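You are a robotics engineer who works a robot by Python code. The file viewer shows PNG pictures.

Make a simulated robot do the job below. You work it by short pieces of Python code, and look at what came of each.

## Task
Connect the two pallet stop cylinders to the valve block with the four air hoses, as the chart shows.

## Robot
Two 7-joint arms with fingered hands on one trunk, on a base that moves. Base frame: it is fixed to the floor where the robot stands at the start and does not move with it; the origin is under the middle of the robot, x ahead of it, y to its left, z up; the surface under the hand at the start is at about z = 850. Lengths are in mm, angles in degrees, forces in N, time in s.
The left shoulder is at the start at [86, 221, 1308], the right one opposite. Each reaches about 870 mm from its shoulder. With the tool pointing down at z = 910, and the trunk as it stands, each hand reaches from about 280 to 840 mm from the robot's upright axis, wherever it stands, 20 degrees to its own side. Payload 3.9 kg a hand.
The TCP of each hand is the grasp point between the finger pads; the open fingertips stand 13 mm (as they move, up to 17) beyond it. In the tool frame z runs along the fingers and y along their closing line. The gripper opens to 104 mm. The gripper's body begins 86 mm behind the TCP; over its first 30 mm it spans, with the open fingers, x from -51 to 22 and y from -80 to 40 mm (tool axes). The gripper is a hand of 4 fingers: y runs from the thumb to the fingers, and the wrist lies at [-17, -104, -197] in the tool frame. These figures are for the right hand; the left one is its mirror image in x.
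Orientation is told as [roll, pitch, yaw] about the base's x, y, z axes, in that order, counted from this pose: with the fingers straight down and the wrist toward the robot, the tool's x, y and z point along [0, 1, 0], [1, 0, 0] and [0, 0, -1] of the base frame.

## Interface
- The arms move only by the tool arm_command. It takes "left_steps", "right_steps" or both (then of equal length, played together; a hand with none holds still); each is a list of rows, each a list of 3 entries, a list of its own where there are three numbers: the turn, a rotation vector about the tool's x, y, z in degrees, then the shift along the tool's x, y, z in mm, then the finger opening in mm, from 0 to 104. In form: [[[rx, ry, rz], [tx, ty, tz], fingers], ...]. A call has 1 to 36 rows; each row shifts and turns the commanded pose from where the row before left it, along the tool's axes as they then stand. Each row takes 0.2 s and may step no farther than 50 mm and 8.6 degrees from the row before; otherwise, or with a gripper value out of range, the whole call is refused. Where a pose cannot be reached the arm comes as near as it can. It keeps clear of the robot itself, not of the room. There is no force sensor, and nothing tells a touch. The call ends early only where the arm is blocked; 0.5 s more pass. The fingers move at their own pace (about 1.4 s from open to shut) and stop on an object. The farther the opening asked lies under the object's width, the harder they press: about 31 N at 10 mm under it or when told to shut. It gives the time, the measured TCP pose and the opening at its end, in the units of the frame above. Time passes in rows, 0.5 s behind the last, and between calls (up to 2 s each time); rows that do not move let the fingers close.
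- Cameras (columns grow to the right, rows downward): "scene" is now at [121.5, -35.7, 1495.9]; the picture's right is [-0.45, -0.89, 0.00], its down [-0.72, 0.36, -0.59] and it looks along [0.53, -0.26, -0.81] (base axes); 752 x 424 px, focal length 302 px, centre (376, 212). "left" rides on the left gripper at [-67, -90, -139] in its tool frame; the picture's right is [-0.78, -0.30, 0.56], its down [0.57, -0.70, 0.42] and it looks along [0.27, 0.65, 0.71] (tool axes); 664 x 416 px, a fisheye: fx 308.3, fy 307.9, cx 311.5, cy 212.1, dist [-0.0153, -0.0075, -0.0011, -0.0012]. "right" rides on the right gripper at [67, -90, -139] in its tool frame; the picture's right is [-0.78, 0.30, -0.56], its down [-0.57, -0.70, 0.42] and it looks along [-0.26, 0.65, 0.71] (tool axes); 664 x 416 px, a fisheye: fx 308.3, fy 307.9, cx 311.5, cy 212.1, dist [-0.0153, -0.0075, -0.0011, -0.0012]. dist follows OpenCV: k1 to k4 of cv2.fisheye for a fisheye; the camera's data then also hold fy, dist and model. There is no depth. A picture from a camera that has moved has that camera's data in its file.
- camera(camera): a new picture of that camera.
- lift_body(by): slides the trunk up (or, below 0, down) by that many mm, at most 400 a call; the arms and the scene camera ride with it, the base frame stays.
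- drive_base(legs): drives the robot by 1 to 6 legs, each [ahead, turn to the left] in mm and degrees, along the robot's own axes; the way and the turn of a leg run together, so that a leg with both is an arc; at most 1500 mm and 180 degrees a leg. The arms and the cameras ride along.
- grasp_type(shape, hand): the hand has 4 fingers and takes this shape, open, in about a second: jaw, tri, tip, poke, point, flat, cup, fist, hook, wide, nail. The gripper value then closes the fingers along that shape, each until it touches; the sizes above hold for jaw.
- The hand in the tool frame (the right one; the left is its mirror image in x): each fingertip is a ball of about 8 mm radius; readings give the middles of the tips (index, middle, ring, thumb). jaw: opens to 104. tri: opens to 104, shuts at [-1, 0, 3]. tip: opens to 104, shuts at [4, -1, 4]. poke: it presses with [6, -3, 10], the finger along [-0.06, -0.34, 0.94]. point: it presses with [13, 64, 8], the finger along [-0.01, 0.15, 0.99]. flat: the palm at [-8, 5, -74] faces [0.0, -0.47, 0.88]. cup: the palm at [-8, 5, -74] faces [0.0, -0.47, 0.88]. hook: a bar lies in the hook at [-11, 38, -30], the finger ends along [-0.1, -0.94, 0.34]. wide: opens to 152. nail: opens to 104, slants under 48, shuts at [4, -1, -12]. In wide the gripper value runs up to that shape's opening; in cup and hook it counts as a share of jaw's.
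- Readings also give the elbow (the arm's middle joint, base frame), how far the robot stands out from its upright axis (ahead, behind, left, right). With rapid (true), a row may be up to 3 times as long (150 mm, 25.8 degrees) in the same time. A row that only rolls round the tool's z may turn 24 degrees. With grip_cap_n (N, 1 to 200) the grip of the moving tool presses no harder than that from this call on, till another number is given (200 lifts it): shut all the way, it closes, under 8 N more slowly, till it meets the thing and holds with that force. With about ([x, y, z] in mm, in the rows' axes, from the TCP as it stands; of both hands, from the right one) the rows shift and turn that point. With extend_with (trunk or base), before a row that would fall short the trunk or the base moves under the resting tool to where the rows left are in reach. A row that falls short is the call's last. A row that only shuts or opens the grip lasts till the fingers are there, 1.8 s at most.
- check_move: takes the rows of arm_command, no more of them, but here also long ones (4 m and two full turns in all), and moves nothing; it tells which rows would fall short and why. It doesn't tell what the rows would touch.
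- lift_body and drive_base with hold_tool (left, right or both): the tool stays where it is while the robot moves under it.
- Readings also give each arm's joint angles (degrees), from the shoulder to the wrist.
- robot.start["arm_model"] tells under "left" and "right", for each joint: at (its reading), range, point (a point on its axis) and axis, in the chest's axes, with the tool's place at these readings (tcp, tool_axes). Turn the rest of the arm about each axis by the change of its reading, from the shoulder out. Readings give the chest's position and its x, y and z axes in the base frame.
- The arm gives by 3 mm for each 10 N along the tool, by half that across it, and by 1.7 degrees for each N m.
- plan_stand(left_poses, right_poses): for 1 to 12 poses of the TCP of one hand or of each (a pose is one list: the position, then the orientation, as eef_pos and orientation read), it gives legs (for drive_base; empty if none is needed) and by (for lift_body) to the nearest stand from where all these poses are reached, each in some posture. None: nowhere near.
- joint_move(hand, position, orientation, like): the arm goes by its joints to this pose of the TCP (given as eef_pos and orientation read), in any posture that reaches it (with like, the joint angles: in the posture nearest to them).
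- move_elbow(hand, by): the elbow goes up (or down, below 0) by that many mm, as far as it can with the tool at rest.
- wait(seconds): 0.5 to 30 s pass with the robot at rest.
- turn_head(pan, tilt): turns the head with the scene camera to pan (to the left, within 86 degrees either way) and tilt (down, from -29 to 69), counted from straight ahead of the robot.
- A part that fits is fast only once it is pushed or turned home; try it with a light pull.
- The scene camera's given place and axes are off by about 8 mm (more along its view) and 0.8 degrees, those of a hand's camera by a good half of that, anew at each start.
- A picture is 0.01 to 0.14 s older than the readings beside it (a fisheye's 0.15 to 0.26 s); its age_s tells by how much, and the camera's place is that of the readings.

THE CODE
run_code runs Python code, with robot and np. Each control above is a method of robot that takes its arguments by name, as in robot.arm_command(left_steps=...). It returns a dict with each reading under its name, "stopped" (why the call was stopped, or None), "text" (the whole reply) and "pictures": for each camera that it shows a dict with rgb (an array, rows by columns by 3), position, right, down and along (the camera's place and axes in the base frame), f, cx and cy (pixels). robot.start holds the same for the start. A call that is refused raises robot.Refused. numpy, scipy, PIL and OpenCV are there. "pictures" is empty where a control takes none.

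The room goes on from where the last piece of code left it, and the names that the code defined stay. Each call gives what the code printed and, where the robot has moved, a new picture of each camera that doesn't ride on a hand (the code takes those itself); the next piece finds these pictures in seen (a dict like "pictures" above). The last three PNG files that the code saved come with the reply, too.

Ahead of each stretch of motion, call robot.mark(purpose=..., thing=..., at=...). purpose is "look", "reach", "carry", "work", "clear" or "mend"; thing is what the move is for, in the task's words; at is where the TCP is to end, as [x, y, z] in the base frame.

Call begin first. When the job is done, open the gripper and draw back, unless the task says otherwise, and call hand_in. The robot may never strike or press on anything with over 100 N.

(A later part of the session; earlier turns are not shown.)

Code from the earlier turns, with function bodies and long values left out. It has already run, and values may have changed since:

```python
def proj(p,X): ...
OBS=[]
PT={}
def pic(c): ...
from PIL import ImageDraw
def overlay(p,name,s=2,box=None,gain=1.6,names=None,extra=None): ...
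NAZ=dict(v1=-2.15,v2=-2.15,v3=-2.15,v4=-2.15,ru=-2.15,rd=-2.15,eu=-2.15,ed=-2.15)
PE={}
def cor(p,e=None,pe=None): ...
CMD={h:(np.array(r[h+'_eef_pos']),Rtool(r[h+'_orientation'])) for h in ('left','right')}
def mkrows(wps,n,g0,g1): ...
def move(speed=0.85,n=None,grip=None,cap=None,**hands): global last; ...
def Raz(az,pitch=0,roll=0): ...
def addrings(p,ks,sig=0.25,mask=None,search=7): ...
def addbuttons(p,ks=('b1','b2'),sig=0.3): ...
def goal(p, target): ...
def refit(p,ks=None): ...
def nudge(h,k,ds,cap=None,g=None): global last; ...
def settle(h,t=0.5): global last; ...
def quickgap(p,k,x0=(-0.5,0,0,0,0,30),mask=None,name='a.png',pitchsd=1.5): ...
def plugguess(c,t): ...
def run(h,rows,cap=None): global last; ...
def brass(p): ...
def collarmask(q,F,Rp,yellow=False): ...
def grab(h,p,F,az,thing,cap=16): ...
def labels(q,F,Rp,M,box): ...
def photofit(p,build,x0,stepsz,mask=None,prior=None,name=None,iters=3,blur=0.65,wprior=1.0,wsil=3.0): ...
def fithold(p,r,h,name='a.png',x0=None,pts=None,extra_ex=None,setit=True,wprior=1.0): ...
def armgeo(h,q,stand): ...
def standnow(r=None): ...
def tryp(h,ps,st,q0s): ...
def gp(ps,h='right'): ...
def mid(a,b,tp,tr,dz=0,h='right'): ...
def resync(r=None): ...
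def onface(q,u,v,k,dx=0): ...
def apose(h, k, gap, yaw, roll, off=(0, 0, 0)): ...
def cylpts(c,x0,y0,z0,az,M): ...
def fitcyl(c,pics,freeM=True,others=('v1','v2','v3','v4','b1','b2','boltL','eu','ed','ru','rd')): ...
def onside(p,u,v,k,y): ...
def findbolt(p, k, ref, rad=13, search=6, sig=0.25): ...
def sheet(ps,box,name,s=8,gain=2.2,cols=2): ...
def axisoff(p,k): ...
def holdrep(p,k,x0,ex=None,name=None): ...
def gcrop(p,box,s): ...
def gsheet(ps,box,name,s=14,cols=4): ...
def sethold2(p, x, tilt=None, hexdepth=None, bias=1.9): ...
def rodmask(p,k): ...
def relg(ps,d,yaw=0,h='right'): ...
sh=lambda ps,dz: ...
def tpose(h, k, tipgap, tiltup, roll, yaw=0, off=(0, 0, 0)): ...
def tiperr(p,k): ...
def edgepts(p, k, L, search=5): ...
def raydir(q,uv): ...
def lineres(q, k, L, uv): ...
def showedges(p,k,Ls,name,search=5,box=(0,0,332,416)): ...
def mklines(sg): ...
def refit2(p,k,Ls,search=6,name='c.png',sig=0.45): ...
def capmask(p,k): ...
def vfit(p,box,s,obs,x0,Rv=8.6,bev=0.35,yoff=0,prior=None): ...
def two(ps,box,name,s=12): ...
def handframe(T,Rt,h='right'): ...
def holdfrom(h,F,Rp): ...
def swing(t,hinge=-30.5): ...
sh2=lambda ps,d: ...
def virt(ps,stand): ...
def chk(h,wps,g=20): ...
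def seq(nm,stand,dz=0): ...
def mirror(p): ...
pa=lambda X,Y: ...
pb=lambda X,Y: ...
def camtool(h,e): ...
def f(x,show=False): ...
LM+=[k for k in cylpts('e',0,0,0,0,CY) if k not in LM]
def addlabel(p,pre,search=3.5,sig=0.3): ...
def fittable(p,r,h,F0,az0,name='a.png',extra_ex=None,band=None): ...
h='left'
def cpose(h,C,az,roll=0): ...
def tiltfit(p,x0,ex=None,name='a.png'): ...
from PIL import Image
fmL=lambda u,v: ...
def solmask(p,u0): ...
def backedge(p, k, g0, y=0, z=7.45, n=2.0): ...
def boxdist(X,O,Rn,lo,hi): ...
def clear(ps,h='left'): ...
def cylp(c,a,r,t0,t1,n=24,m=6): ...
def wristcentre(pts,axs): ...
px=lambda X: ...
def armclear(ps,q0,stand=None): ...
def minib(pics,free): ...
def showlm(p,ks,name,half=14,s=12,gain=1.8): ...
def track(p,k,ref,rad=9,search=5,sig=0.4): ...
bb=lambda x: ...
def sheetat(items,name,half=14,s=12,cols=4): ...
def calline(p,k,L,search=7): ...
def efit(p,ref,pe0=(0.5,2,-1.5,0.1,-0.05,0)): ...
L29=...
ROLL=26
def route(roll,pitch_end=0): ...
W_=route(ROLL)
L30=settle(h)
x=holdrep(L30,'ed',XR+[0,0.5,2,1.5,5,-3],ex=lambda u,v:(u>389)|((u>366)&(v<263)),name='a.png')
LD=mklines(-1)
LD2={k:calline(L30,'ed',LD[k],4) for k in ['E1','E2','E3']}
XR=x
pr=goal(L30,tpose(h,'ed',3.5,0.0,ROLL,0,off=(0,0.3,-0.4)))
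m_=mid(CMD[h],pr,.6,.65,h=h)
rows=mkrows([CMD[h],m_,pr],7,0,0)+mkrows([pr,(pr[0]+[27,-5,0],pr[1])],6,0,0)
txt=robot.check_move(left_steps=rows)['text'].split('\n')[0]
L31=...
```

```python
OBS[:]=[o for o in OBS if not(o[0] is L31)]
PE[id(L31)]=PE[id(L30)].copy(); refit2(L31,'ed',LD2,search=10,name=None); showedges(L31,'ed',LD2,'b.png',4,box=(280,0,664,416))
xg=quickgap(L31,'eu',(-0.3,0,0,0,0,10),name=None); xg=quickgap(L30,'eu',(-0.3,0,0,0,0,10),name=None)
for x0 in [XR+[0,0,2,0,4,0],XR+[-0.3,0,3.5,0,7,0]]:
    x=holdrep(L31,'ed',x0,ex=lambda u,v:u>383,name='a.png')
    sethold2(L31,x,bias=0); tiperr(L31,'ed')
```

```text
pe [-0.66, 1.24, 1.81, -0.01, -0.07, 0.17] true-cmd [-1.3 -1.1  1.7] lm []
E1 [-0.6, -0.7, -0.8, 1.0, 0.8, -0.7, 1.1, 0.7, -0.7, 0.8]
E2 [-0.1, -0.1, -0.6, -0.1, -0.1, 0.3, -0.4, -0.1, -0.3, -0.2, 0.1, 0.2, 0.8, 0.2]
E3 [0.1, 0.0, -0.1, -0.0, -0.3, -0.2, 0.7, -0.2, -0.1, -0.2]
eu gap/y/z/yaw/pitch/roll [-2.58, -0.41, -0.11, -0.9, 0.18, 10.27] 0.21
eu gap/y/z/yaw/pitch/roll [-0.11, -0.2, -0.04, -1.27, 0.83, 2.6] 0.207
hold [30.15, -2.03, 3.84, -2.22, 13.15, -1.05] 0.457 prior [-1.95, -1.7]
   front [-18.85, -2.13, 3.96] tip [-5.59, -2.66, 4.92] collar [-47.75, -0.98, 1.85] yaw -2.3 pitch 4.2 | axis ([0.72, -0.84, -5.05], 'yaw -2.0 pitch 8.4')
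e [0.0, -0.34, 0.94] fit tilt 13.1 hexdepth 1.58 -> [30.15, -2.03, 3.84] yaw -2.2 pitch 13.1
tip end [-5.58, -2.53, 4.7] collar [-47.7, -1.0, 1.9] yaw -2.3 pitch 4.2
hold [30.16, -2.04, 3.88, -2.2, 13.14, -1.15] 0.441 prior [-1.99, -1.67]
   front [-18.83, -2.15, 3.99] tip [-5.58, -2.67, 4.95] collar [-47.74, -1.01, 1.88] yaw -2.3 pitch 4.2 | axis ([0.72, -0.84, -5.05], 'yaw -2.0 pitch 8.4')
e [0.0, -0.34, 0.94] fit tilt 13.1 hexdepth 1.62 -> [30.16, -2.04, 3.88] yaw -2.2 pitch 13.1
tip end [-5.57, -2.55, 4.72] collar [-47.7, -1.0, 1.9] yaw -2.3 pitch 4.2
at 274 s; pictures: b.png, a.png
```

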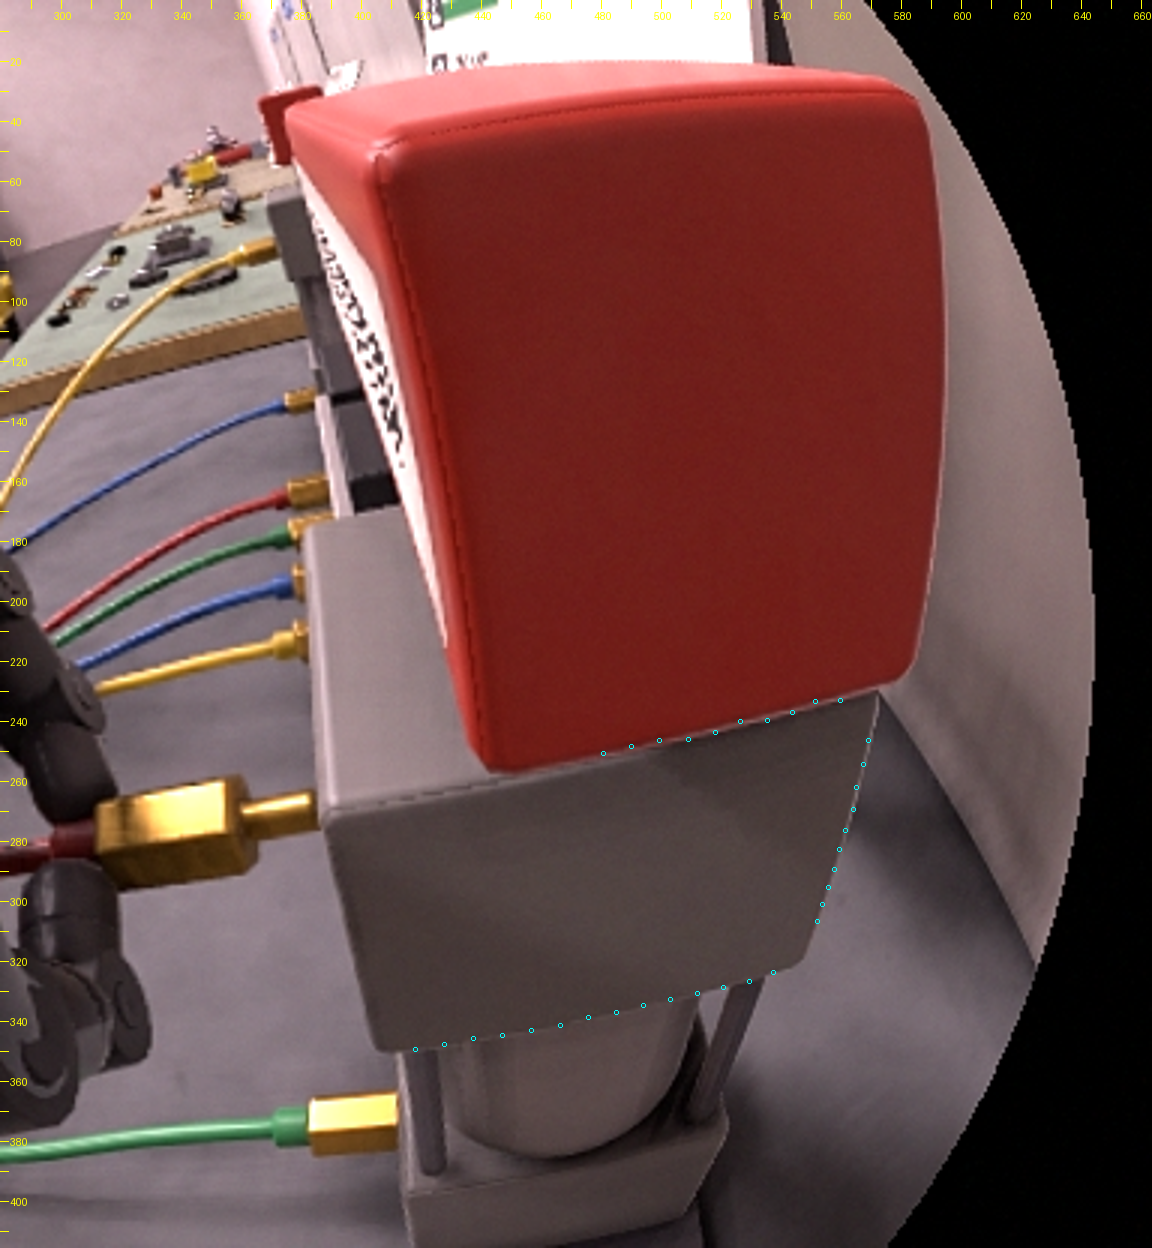

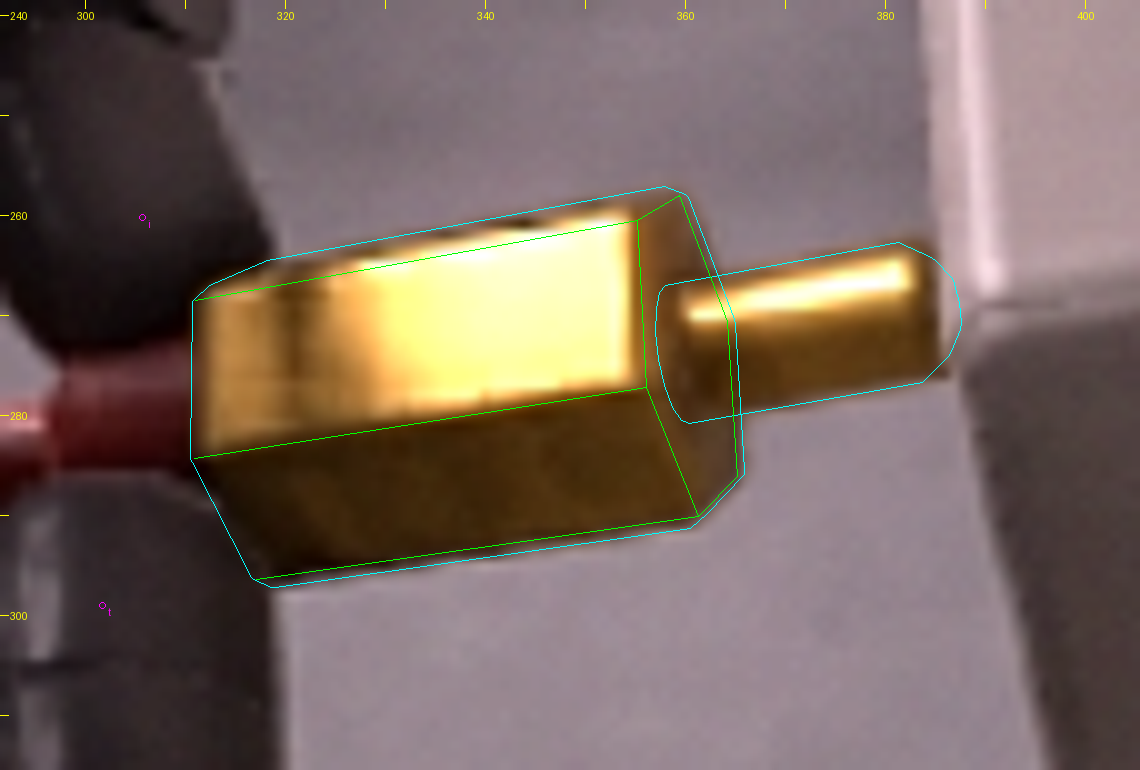

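```python
def plugmark(p,k,x0,mask=None,name=None):
    Rn=Raz(NAZ[k]); q=cor(p); x=quickgap(p,k,x0,mask=mask,name=name); X=PT[k]+Rn@(x[:3]-18*Raz(x[3],x[4])[:,0]); return X,proj(q,X),x
Xg,uv30,xg=plugmark(L30,'eu',(-0.3,0,0,0,0,8)); PT['gB']=Xg; LM.append('gB')
_,uv31,_x=plugmark(L31,'eu',(-2.5,-0.4,0,-1,0,8),name='a.png'); print(uv31-proj(cor(L31),Xg))
OBS.append((L31,'gB',*uv31,0.4))
LD3=dict(LD2); LD3['E4']=LD['E4']; LD3['E7']=dict(o=[2.8,0,32.5],d=1,t=(-15,30),r=2.5,n=np.array([-1.,0,0.1]))
showedges(L31,'ed',{k:LD3[k] for k in ['E4','E7']},'b.png',8,box=(280,0,664,416))
refit2(L31,'ed',LD2,search=6,name=None); showedges(L31,'ed',LD3,'b.png',6,box=(280,0,664,416))
refit2(L31,'ed',LD3,search=6,name=None); showedges(L31,'ed',LD3,'b.png',4,box=(280,0,664,416))
overlay(L31,'c.png',6,(350,60,420,230),names=['v1','v2','v3','v4','ru','rd'],extra={k+'c':PT[k]-Raz(NAZ[k])[:,0]*24.2 for k in ['v1','v2','v3','v4','ru','rd']})
```

```text
eu gap/y/z/yaw/pitch/roll [-0.12, -0.21, -0.04, -1.26, 0.8, 2.51] 0.207
eu gap/y/z/yaw/pitch/roll [-2.61, -0.4, -0.11, -0.98, 0.17, 10.52] 0.209
[-3.2  0.5]
E4 [4.1, 4.2, 4.4, 4.7, 4.6, 4.8, 4.8, 4.8, 5.4, 5.3]
E7 [6.5, 6.1, 5.5, 6.0, 5.6, 5.2, 5.2, 5.2, 7.3, 4.8]
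pe [-0.91, 2.44, 0.64, -0.13, -0.59, 0.04] true-cmd [-0.2 -0.  -0.3] lm [1.0, -0.6]
E1 [-0.3, -0.3, -0.6, 1.1, 1.0, -0.5, 1.1, 0.8, -0.8, 0.8]
E2 [-0.6, 0.5, -0.4, -0.7, -0.5, -0.3, -1.0, -0.5, -0.7, -0.7, 2.2, -0.3, 0.1, -0.4]
E3 [0.5, 0.3, 0.2, 0.1, -0.1, -0.0, 0.7, 0.5, -0.3, 0.5]
E4 [1.7, 1.9, 2.1, 2.5, 2.4, 2.7, 2.7, 2.7, 3.3, 3.2]
E7 [4.5, 4.1, 3.7, 4.1, 3.8, 3.2, 3.5, 3.5, 2.9, 3.4]
pe [0.72, 4.22, -0.29, -0.47, -0.08, -0.14] true-cmd [ 0.8  1.2 -1.4] lm [0.5, -0.9]
E1 [-0.5, -0.6, -0.5, 1.0, 1.0, -0.5, 1.4, 1.0, -0.4, 1.3]
E2 [-1.0, 0.1, -0.7, -0.1, -0.9, -0.5, -1.2, -0.7, -0.7, -0.7, 2.5, -0.2, 0.3, -0.1]
E3 [0.5, 0.4, 0.3, 0.3, 0.0, 0.0, 0.9, -0.1, -0.1, 0.7]
E4 [-0.2, -0.2, -0.2, -0.0, -0.2, -0.2, -0.3, -0.5, -0.1, -0.4]
E7 [1.0, 0.5, 0.4, 0.6, 0.4, -0.1, 0.4, 0.3, -0.3, 0.5]
at 274 s; pictures: a.png, b.png, c.png
```

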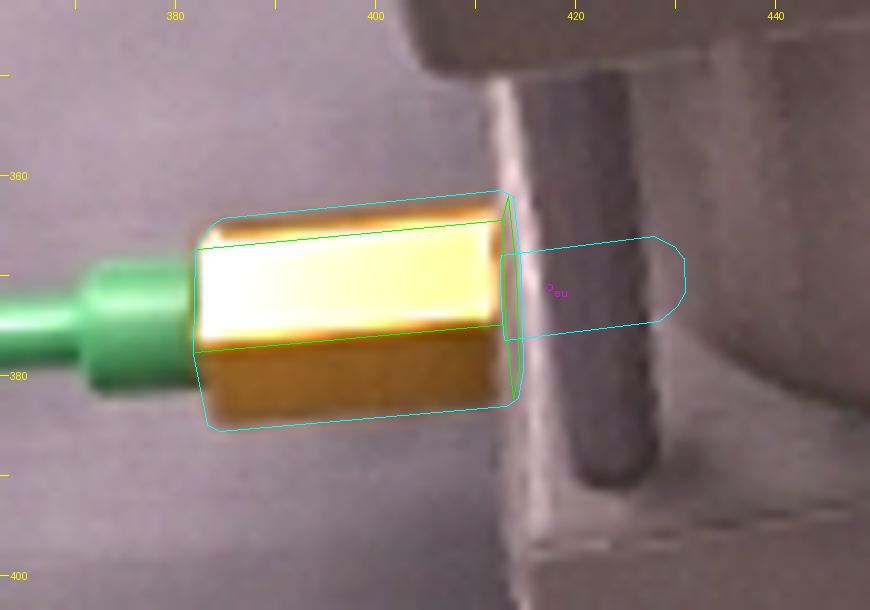

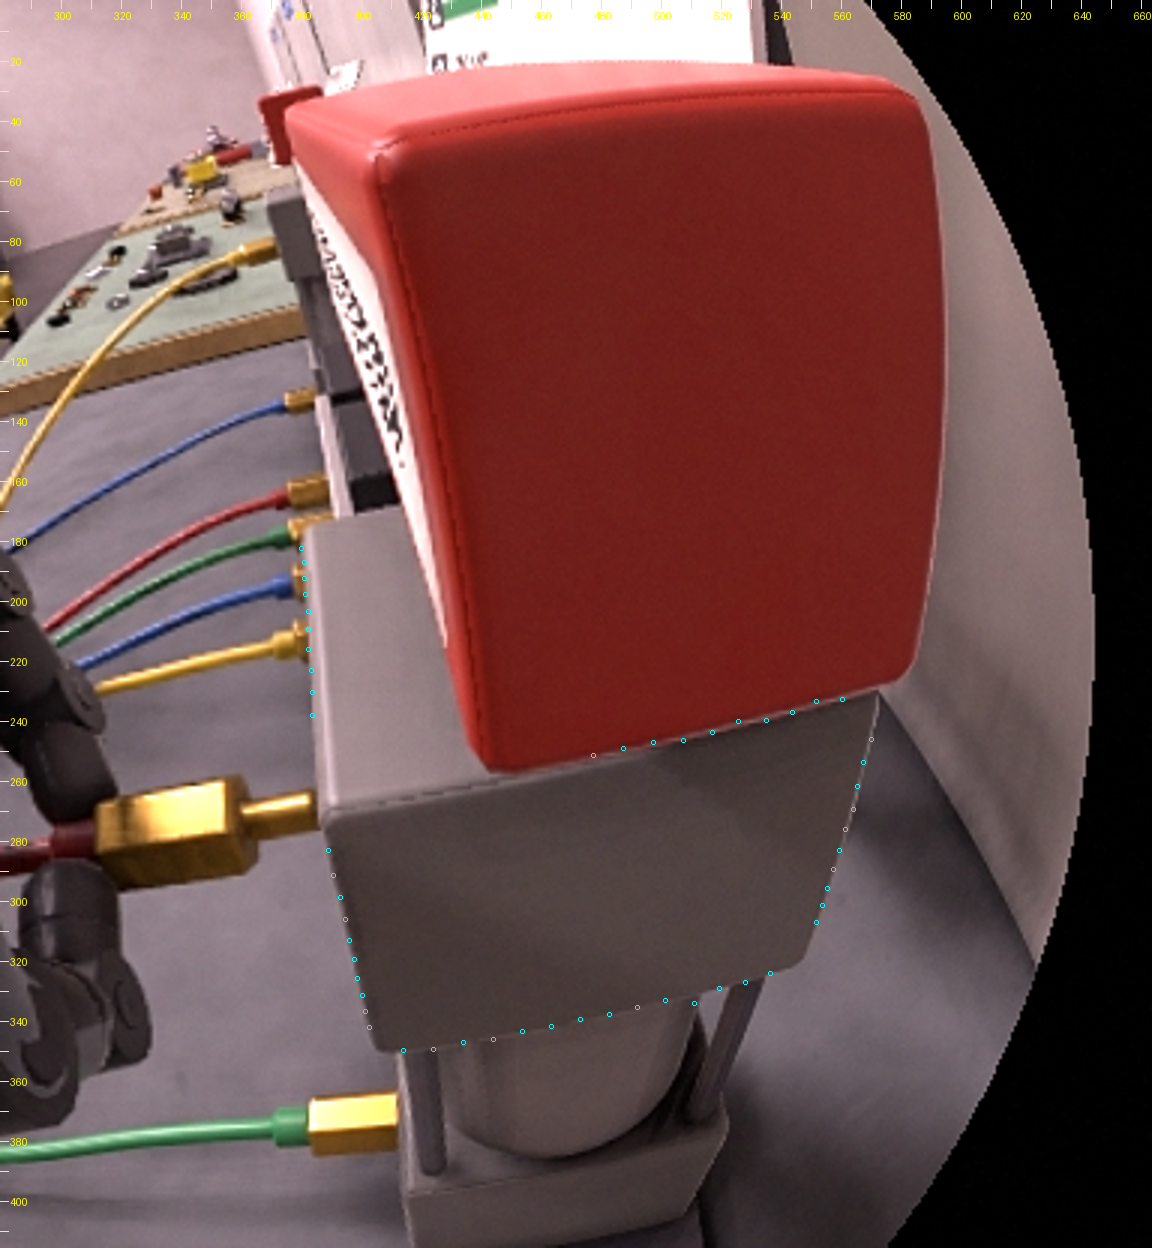

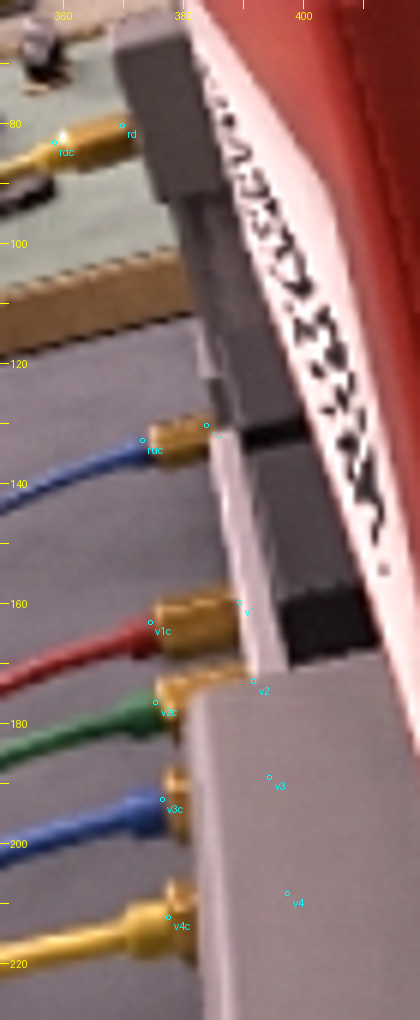

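```python
for k,(u,v) in {'rd':(359.3,84.2),'ru':(374.2,133.9),'v1':(375.2,164.2),'v4':(377.7,213.2)}.items():
    PT[k+'c']=PT[k]-Raz(NAZ[k])[:,0]*24.2+[0,0,-0.3]; LM.append(k+'c'); OBS.append((L31,k+'c',u,v,0.6))
refit2(L31,'ed',LD3,search=4,name=None)
XR=x
for hd in [1.6,-1.3+17.5*np.sin(np.radians(13.1)),3.3]:
    sethold2(L31,XR,hexdepth=hd); tiperr(L31,'ed')
print(axisoff(L31,'ed'))
# cross-check of the tilt by hand-picked corners
two([L31],(305,252,395,302),'a.png',14)
```

```text
pe [0.86, 3.88, -0.17, -0.35, -0.07, -0.06] true-cmd [ 0.7  1.1 -1. ] lm [0.8, -0.1, -0.2, -0.4, -0.8, -0.5, -0.3, -0.4, 0.6, -0.2]
e [0.0, -0.34, 0.94] fit tilt 13.1 hexdepth 1.62 -> [30.16, -2.03, 3.86] yaw -2.2 pitch 13.1
tip end [-3.7, -0.39, 2.08] collar [-45.9, 1.3, -0.8] yaw -2.5 pitch 4.2
e [0.0, -0.34, 0.94] fit tilt 13.1 hexdepth 1.62 -> [30.28, -2.39, 4.86] yaw -2.2 pitch 13.1
tip end [-3.43, -1.13, 2.8] collar [-45.6, 0.6, -0.1] yaw -2.5 pitch 4.2
e [0.0, -0.34, 0.94] fit tilt 13.1 hexdepth 1.62 -> [30.35, -2.6, 5.46] yaw -2.2 pitch 13.1
tip end [-3.27, -1.57, 3.24] collar [-45.4, 0.1, 0.4] yaw -2.5 pitch 4.2
([0.2, -1.72, -1.71], 'yaw -1.8 pitch 8.3')
at 274 s; pictures: a.png
```

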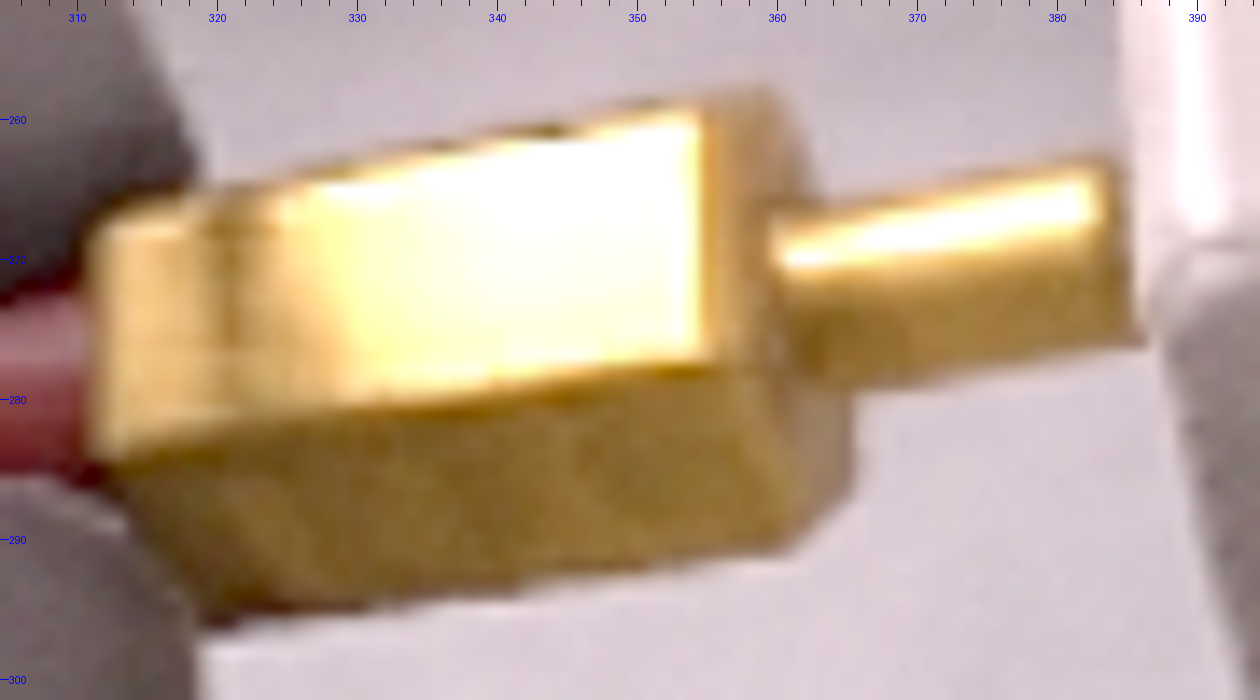

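```python
robot.mark(purpose='work',thing='red hose plug into exit stop DOWN port',at=(CMD[h][0]+Raz(NAZ['ed'])@[7,1.1,-3]).tolist())
nudge(h,'ed',[[1.0,0.7,-1.8],[1.2,0.4,-1.2]])
def dfit(p,ref,marks=('gB','rdc','ruc','v1c')):
    PE[id(p)]=PE[id(ref)].copy()
    for k in marks:
        if any(o[0] is ref and o[1]==k for o in OBS): track(p,k,ref,rad=12 if k=='gB' else 6,search=6,sig=0.4 if k=='gB' else 0.6)
    print(); refit2(p,'ed',LD3,search=12,name=None)
L32=settle(h); dfit(L32,L31); showedges(L32,'ed',LD3,'b.png',4,box=(280,0,664,416))
ue=min(edgepts(L32,'ed',LD3['E7'],4)[-1,0],400); ue=proj(cor(L32),PT['ed']+Raz(NAZ['ed'])@[0.3,-34,32])[0]; print(ue)
x=holdrep(L32,'ed',XR,ex=lambda u,v:u>ue-4,name='a.png')
sethold2(L32,x,hexdepth=2.5); tiperr(L32,'ed')
two([L31,L32],(285,245,395,305),'c.png',10)
```

```text
left [ 710.6 -449.4  983.3] dP [-0.6  0.4 -0.7] dR [-0.27, -0.12, 0.18] w 3.1 q [29.3, -10.5, 36.4, 75.9, -82.6, -114.9, 122.0] elb [371.7, -497.9, 1057.2]
   tips [-7.4, 8.1, -11.8] [1.2, -12.3, -12.6]
t 274.7 stopped None chest [88.5, -440.3, 1300.4]
left [ 710.6 -449.4  983.5] dP [-0.6  0.4 -0.5] dR [-0.27, -0.12, 0.18] w 3.1 q [29.3, -10.5, 36.4, 75.9, -82.6, -114.9, 122.0] elb [371.7, -497.9, 1057.2]
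   tips [-7.4, 8.1, -11.8] [1.2, -12.3, -12.6]
t 275.2 stopped None chest [88.5, -440.3, 1300.4]
   chest x-axis [0.6575, -0.7534, -0.0002]
gB [-1.36, -0.76] 0.99; rdc [-0.67, 0.06] 0.98; ruc [-0.62, -0.04] 0.98; v1c [-0.84, -0.11] 0.98; 
pe [1.04, 3.32, -0.21, -0.41, -0.18, -0.14] true-cmd [ 1.   1.9 -2.4] lm [0.9, -0.3, -0.1, -0.5, -0.2, -0.4, 0.0, -0.4]
E1 [-0.2, -0.1, -0.3, 1.6, -0.4, 1.4, -0.2, 1.5, -0.1, 1.5]
E2 [-0.9, 0.1, -1.1, -1.3, -0.9, -1.1, -1.0, -0.7, -1.3, 0.1, -0.5, -0.1, -0.3]
E3 [0.4, 0.3, 0.4, 0.3, -0.1, 0.8, 0.8, -0.1, 0.6, 0.8]
E4 [-0.2, -0.2, -0.1, -0.2, 0.0, 0.0, 0.1, -0.0, -0.0, -0.9]
E7 [1.0, 0.9, 1.1, -1.5, 0.8, 0.7, 0.6, -0.2, -0.5, 1.1]
377.3613573287429
hold [29.59, -2.89, 3.63, -5.21, 14.21, -2.2] 0.504 prior [-0.61, -2.11]
   front [-15.05, 1.25, -3.53] tip [-1.85, -0.02, -2.6] collar [-43.85, 4.03, -5.55] yaw -5.5 pitch 4.0 | axis ([-0.49, -1.48, 3.04], 'yaw -1.9 pitch 8.2')
e [0.0, -0.34, 0.94] fit tilt 15.1 hexdepth 1.27 -> [29.73, -3.29, 4.79] yaw -5.2 pitch 14.2
tip end [-1.51, -0.58, -1.98] collar [-43.5, 3.2, -4.7] yaw -5.5 pitch 4.0
at 275 s; pictures: scene, b.png, a.png, c.png
```

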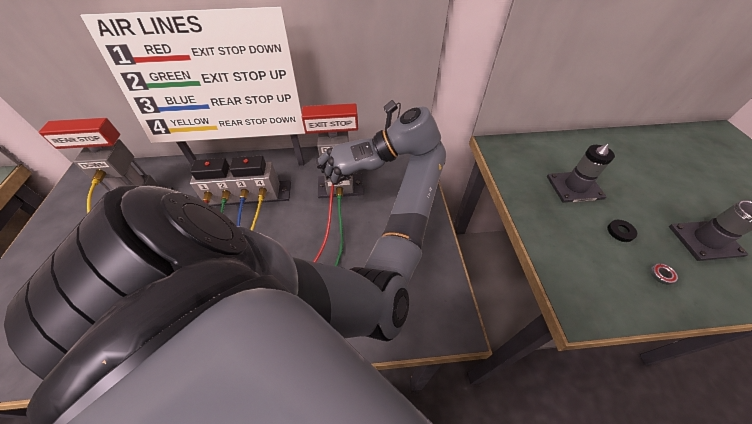

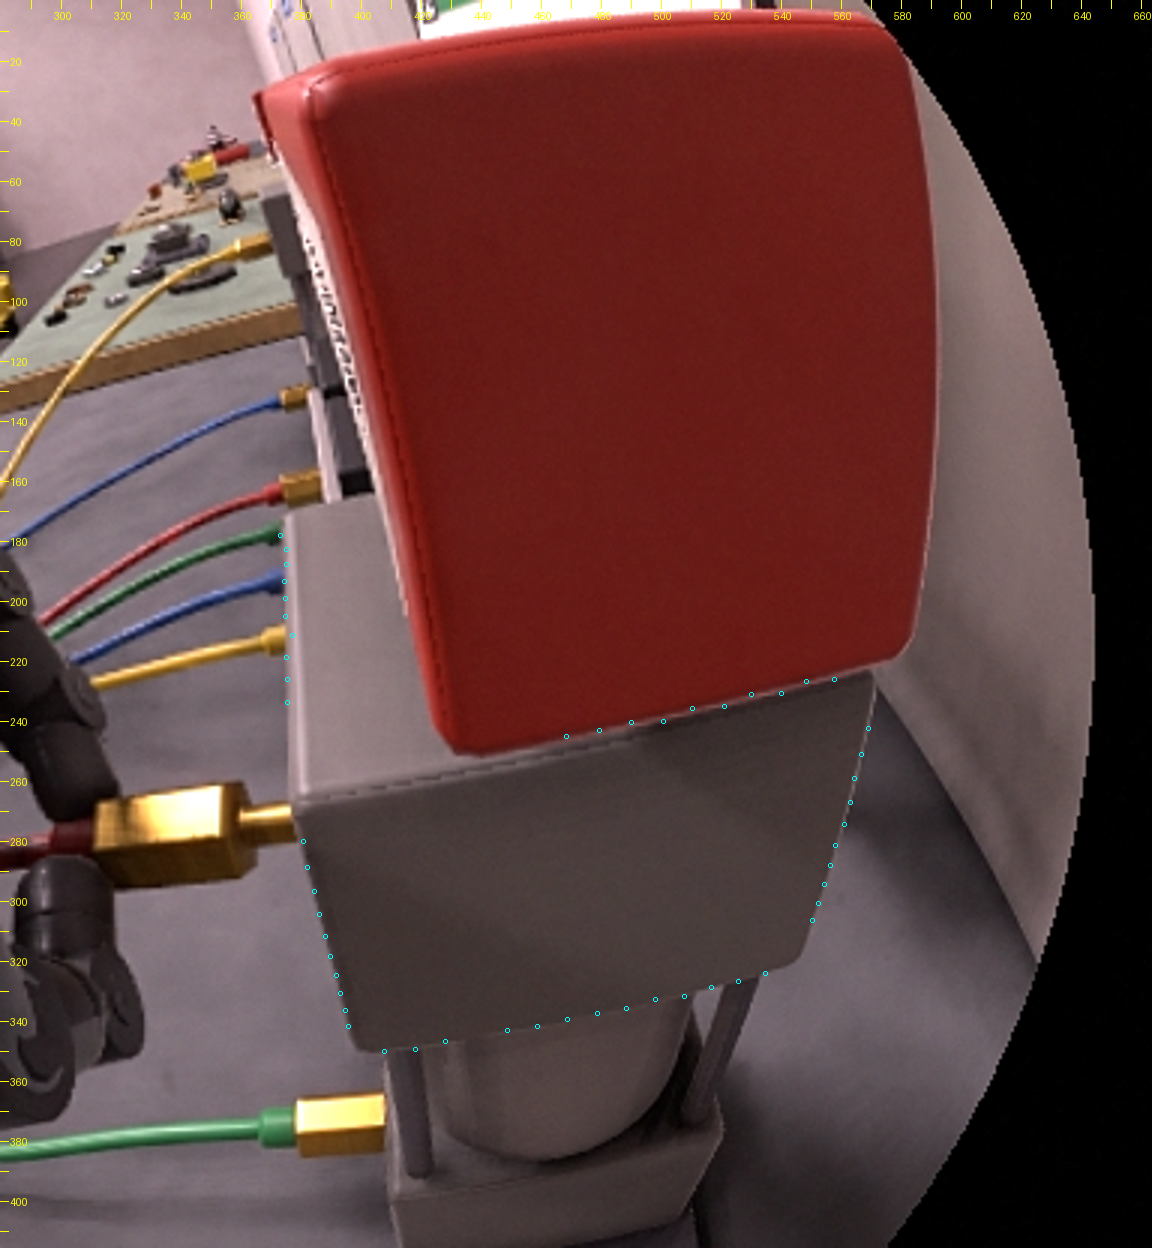

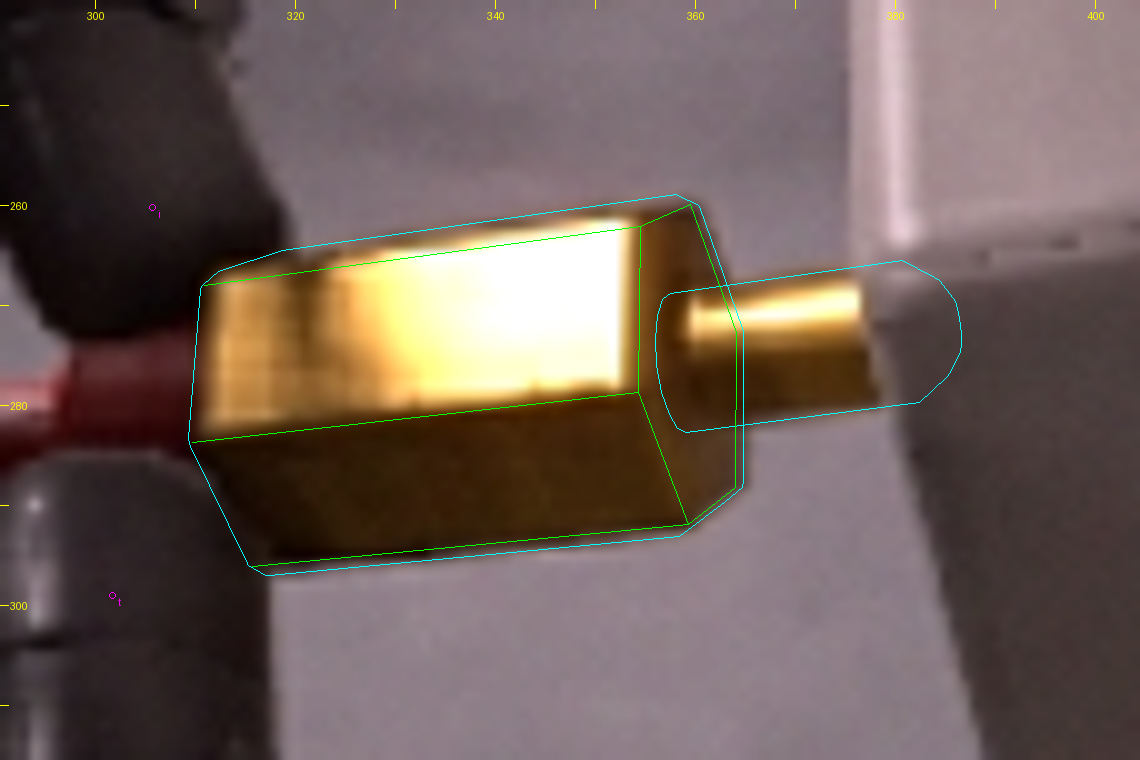

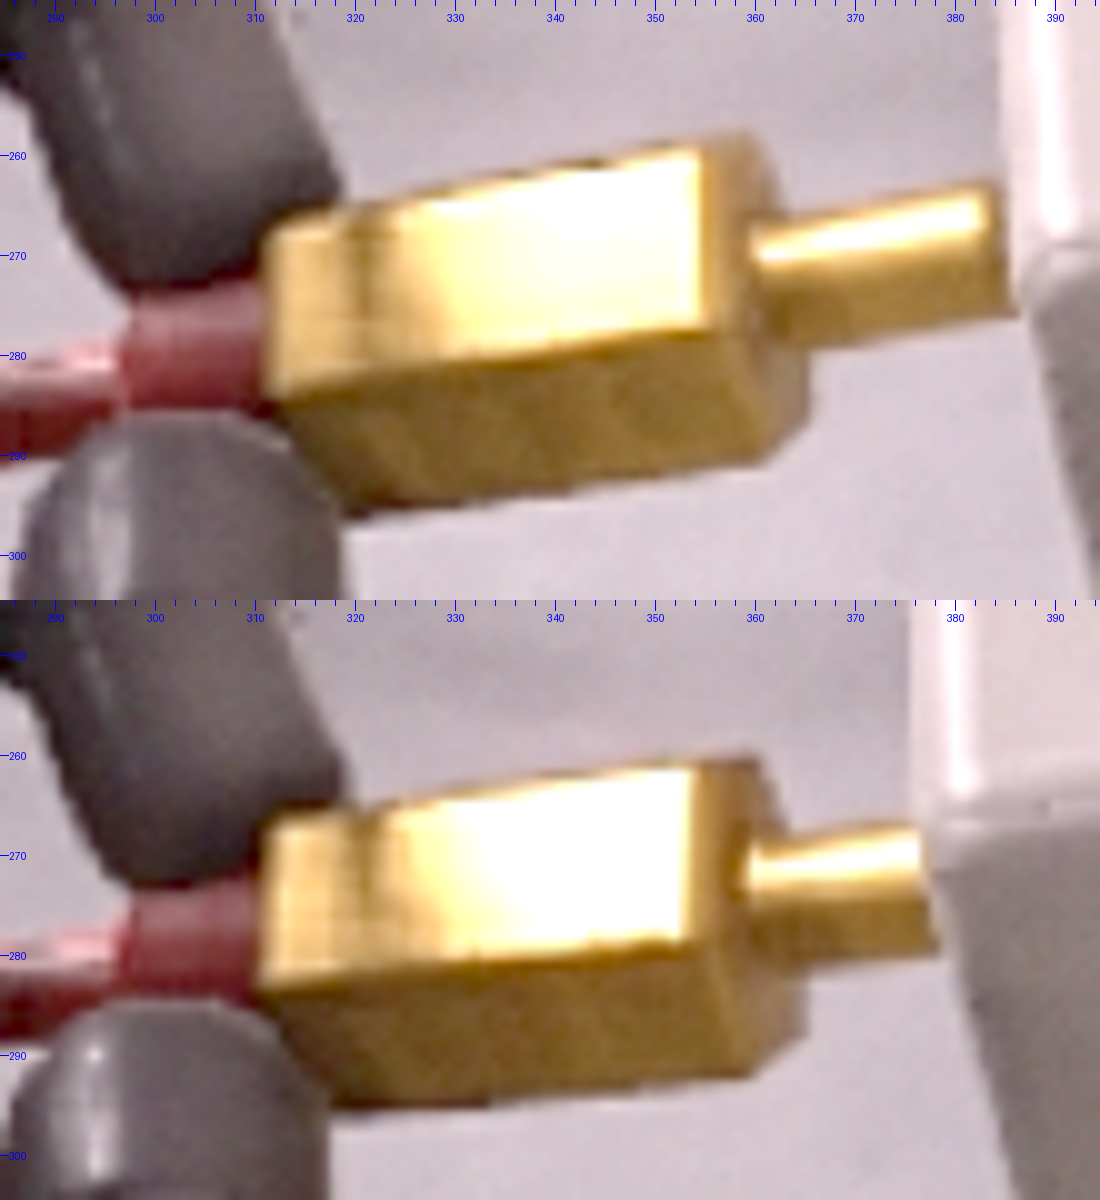

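```python
L33=pic(h); dfit(L33,L32)
S22=pic('scene')
overlay(S22,'b.png',12,(300,130,380,210),names=['ed','eu'])
x=holdrep(L33,'ed',x,ex=lambda u,v:u>375,name=None); sethold2(L33,x,hexdepth=2.8); tiperr(L33,'ed')
Rn=Raz(NAZ['ed']); print(Rn.T@(cor(L33)['position']-PT['ed']))
ims=[]
for p in [L31,L33]:
    bx=(340,245,405,295); s=14; im=gcrop(p,bx,s); d=ImageDraw.Draw(im); q=cor(p)
    for r_,xo,col in [(3.3,0,(255,0,0)),(10.5,0,(0,160,0))]:
        X=np.array([PT['ed']+Rn@[xo,r_*np.cos(t),r_*np.sin(t)] for t in np.linspace(0,2*np.pi,40)]); w=(proj(q,X)-bx[:2]+.5)*s; d.line([tuple(a) for a in w],fill=col)
    w=(proj(q,np.array([PT['ed']+Rn@[t,0,0] for t in (-20,0)]))-bx[:2]+.5)*s; d.line([tuple(a) for a in w],fill=(255,0,0)); ims.append(im)
S_=Image.new('RGB',(ims[0].size[0],2*ims[0].size[1])); S_.paste(ims[0],(0,0)); S_.paste(ims[1],(0,ims[0].size[1])); S_.save('a.png')
```

```text
gB [-0.32, 0.09] 1.0; rdc [0.42, 0.34] 0.98; ruc [0.34, 0.29] 0.98; v1c [0.16, 0.24] 0.99; 
pe [1.1, 3.33, -0.18, -0.42, -0.18, -0.09] true-cmd [ 1.   1.8 -2.4] lm [0.9, -0.3, -0.3, -0.7, -0.2, -0.6, 0.0, -0.5]
hold [29.59, -2.89, 3.63, -5.21, 14.21, -2.2] 0.498 prior [-0.61, -2.11]
   front [-15.08, 1.24, -3.5] tip [-1.88, -0.03, -2.57] collar [-43.88, 3.99, -5.52] yaw -5.5 pitch 4.0 | axis ([-0.48, -1.46, 2.99], 'yaw -1.9 pitch 8.3')
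e [0.0, -0.34, 0.94] fit tilt 15.1 hexdepth 1.27 -> [29.77, -3.39, 5.08] yaw -5.2 pitch 14.2
tip end [-1.46, -0.79, -1.75] collar [-43.5, 2.9, -4.5] yaw -5.5 pitch 4.0
[  13.7 -106.6  102.9]
at 275 s; pictures: b.png, a.png
```

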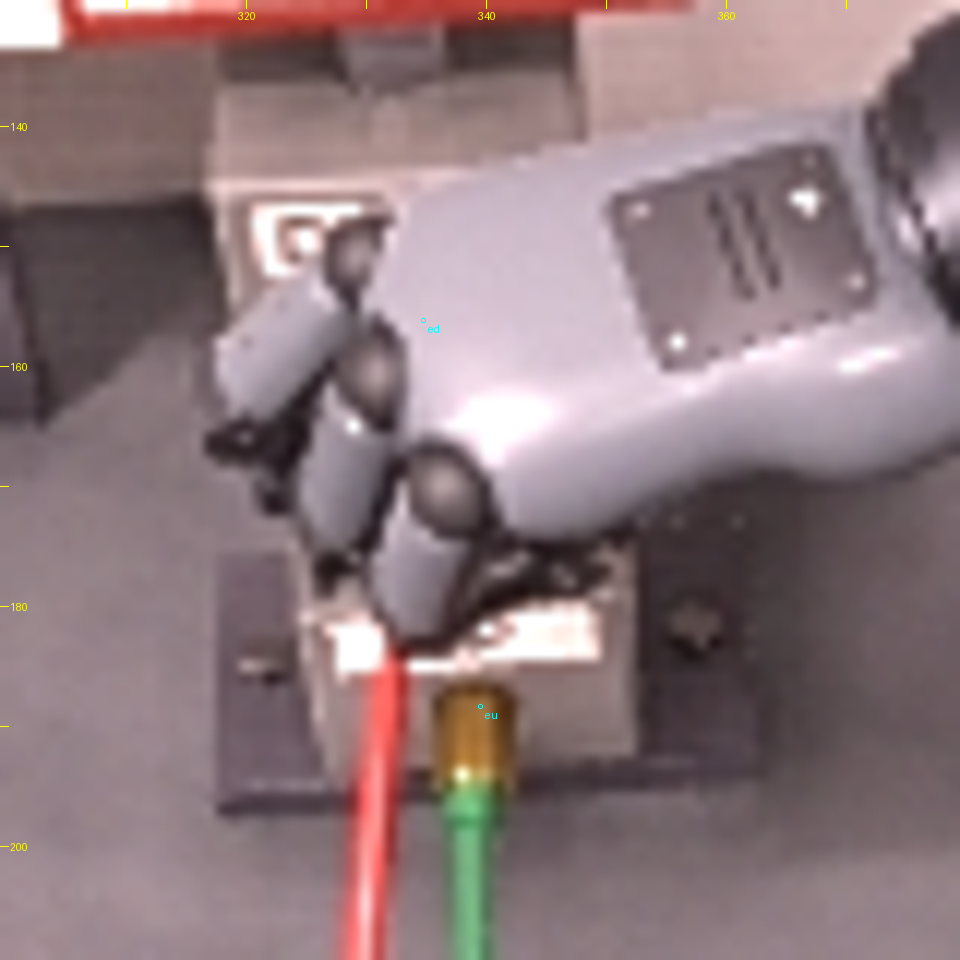

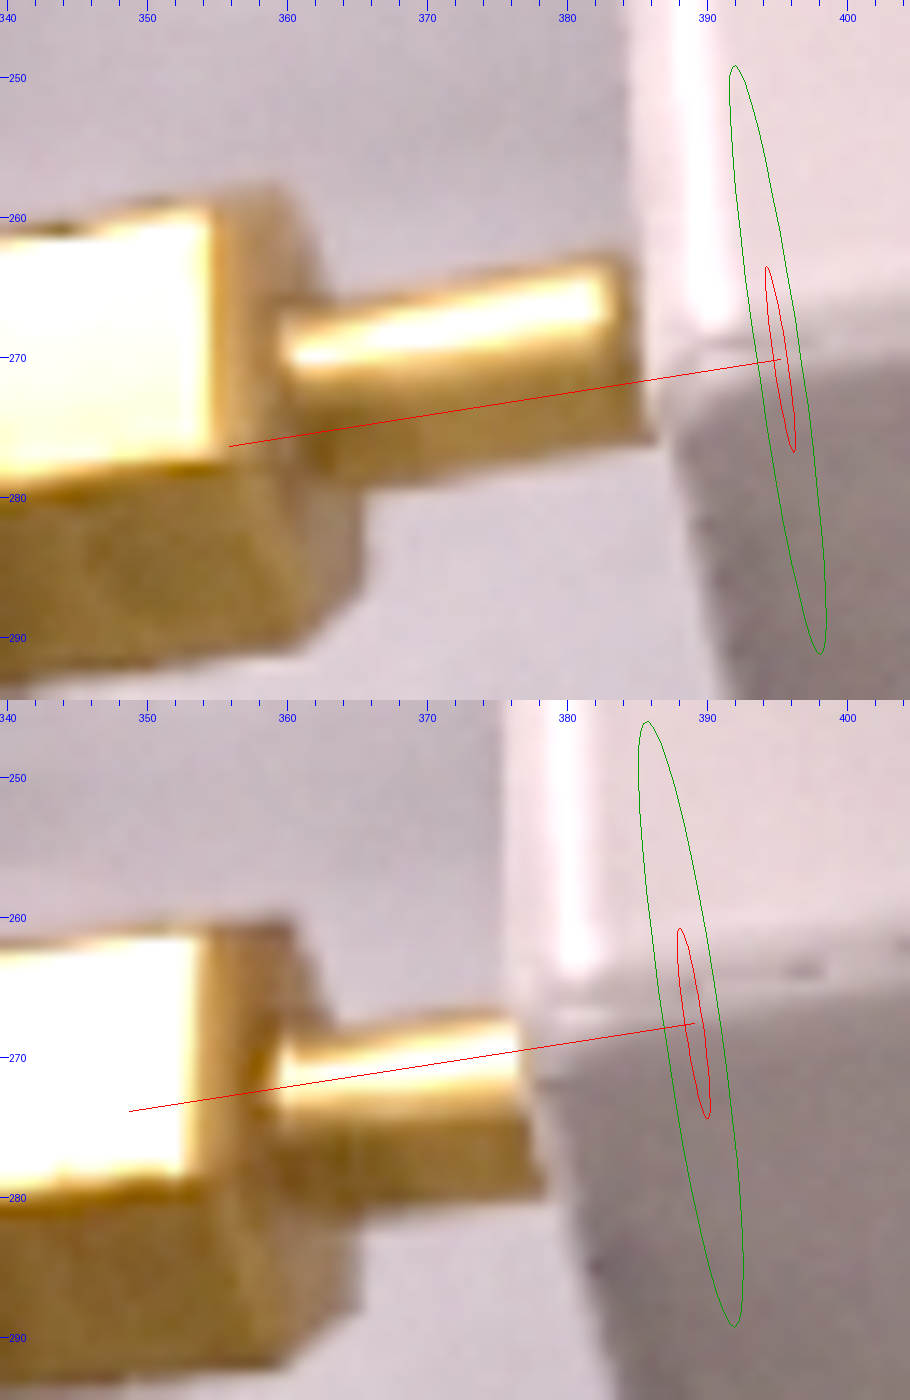

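```python
XR=x
nudge(h,'ed',[[0.3,0.4,1.0],[0.4,0.3,0.9]])
L34=settle(h); dfit(L34,L33)
ue=proj(cor(L34),PT['ed']+Raz(NAZ['ed'])@[0.3,-34,32])[0]
x=holdrep(L34,'ed',XR,ex=lambda u,v:u>ue-2.5,name=None); sethold2(L34,x,hexdepth=2.8); tiperr(L34,'ed')
def ringview(ps,name,bx=(305,245,405,300),s=12):
    ims=[]; Rn=Raz(NAZ['ed'])
    for p in ps:
        im=gcrop(p,bx,s); d=ImageDraw.Draw(im); q=cor(p)
        X=np.array([PT['ed']+Rn@[0,3.3*np.cos(t),3.3*np.sin(t)] for t in np.linspace(0,2*np.pi,40)]); w=(proj(q,X)-bx[:2]+.5)*s; d.line([tuple(a) for a in w],fill=(255,0,0))
        w=(proj(q,np.array([PT['ed']+Rn@[t,0,0] for t in (-45,0)]))-bx[:2]+.5)*s; d.line([tuple(a) for a in w],fill=(255,0,0)); ims.append(im)
    S_=Image.new('RGB',(ims[0].size[0],len(ps)*ims[0].size[1]))
    for i,im in enumerate(ims): S_.paste(im,(0,i*im.size[1]))
    S_.save(name)
ringview([L33,L34],'a.png')
```

```text
left [ 711.8 -449.6  986.1] dP [-0.1 -0.5  0.2] dR [-0.27, -0.12, 0.18] w 3.1 q [29.4, -10.4, 36.4, 76.1, -82.7, -115.1, 121.6] elb [371.7, -497.9, 1057.2]
   tips [-7.4, 8.1, -11.8] [1.2, -12.3, -12.6]
t 275.9 stopped None chest [88.5, -440.2, 1300.4]
left [ 711.9 -449.7  986.1] dP [ 0.  -0.6  0.2] dR [-0.27, -0.12, 0.18] w 3.1 q [29.4, -10.4, 36.4, 76.1, -82.7, -115.1, 121.6] elb [371.7, -497.9, 1057.2]
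   tips [-7.4, 8.1, -11.8] [1.2, -12.3, -12.6]
t 276.4 stopped None chest [88.5, -440.3, 1300.4]
   chest x-axis [0.6575, -0.7534, -0.0002]
gB [0.1, -0.09] 1.0; rdc [1.95, 0.29] 0.97; ruc [0.88, 0.6] 0.95; v1c [0.9, 0.41] 0.96; 
pe [1.13, 2.83, 0.24, -0.37, -0.15, 0.06] true-cmd [ 0.6  1.4 -2. ] lm [1.1, -0.4, -1.7, -0.2, -0.0, -0.8, -0.1, -0.4]
hold [29.6, -2.9, 3.68, -5.19, 14.22, -2.21] 0.498 prior [-0.67, -2.08]
   front [-14.74, 1.43, -1.21] tip [-1.53, 0.16, -0.3] collar [-43.54, 4.19, -3.19] yaw -5.5 pitch 3.9 | axis ([-0.24, -2.68, 1.05], 'yaw -1.9 pitch 8.3')
e [0.0, -0.34, 0.94] fit tilt 15.1 hexdepth 1.32 -> [29.77, -3.39, 5.08] yaw -5.2 pitch 14.2
tip end [-1.12, -0.57, 0.49] collar [-43.2, 3.2, -2.2] yaw -5.5 pitch 3.9
at 276 s; pictures: scene, a.png
```

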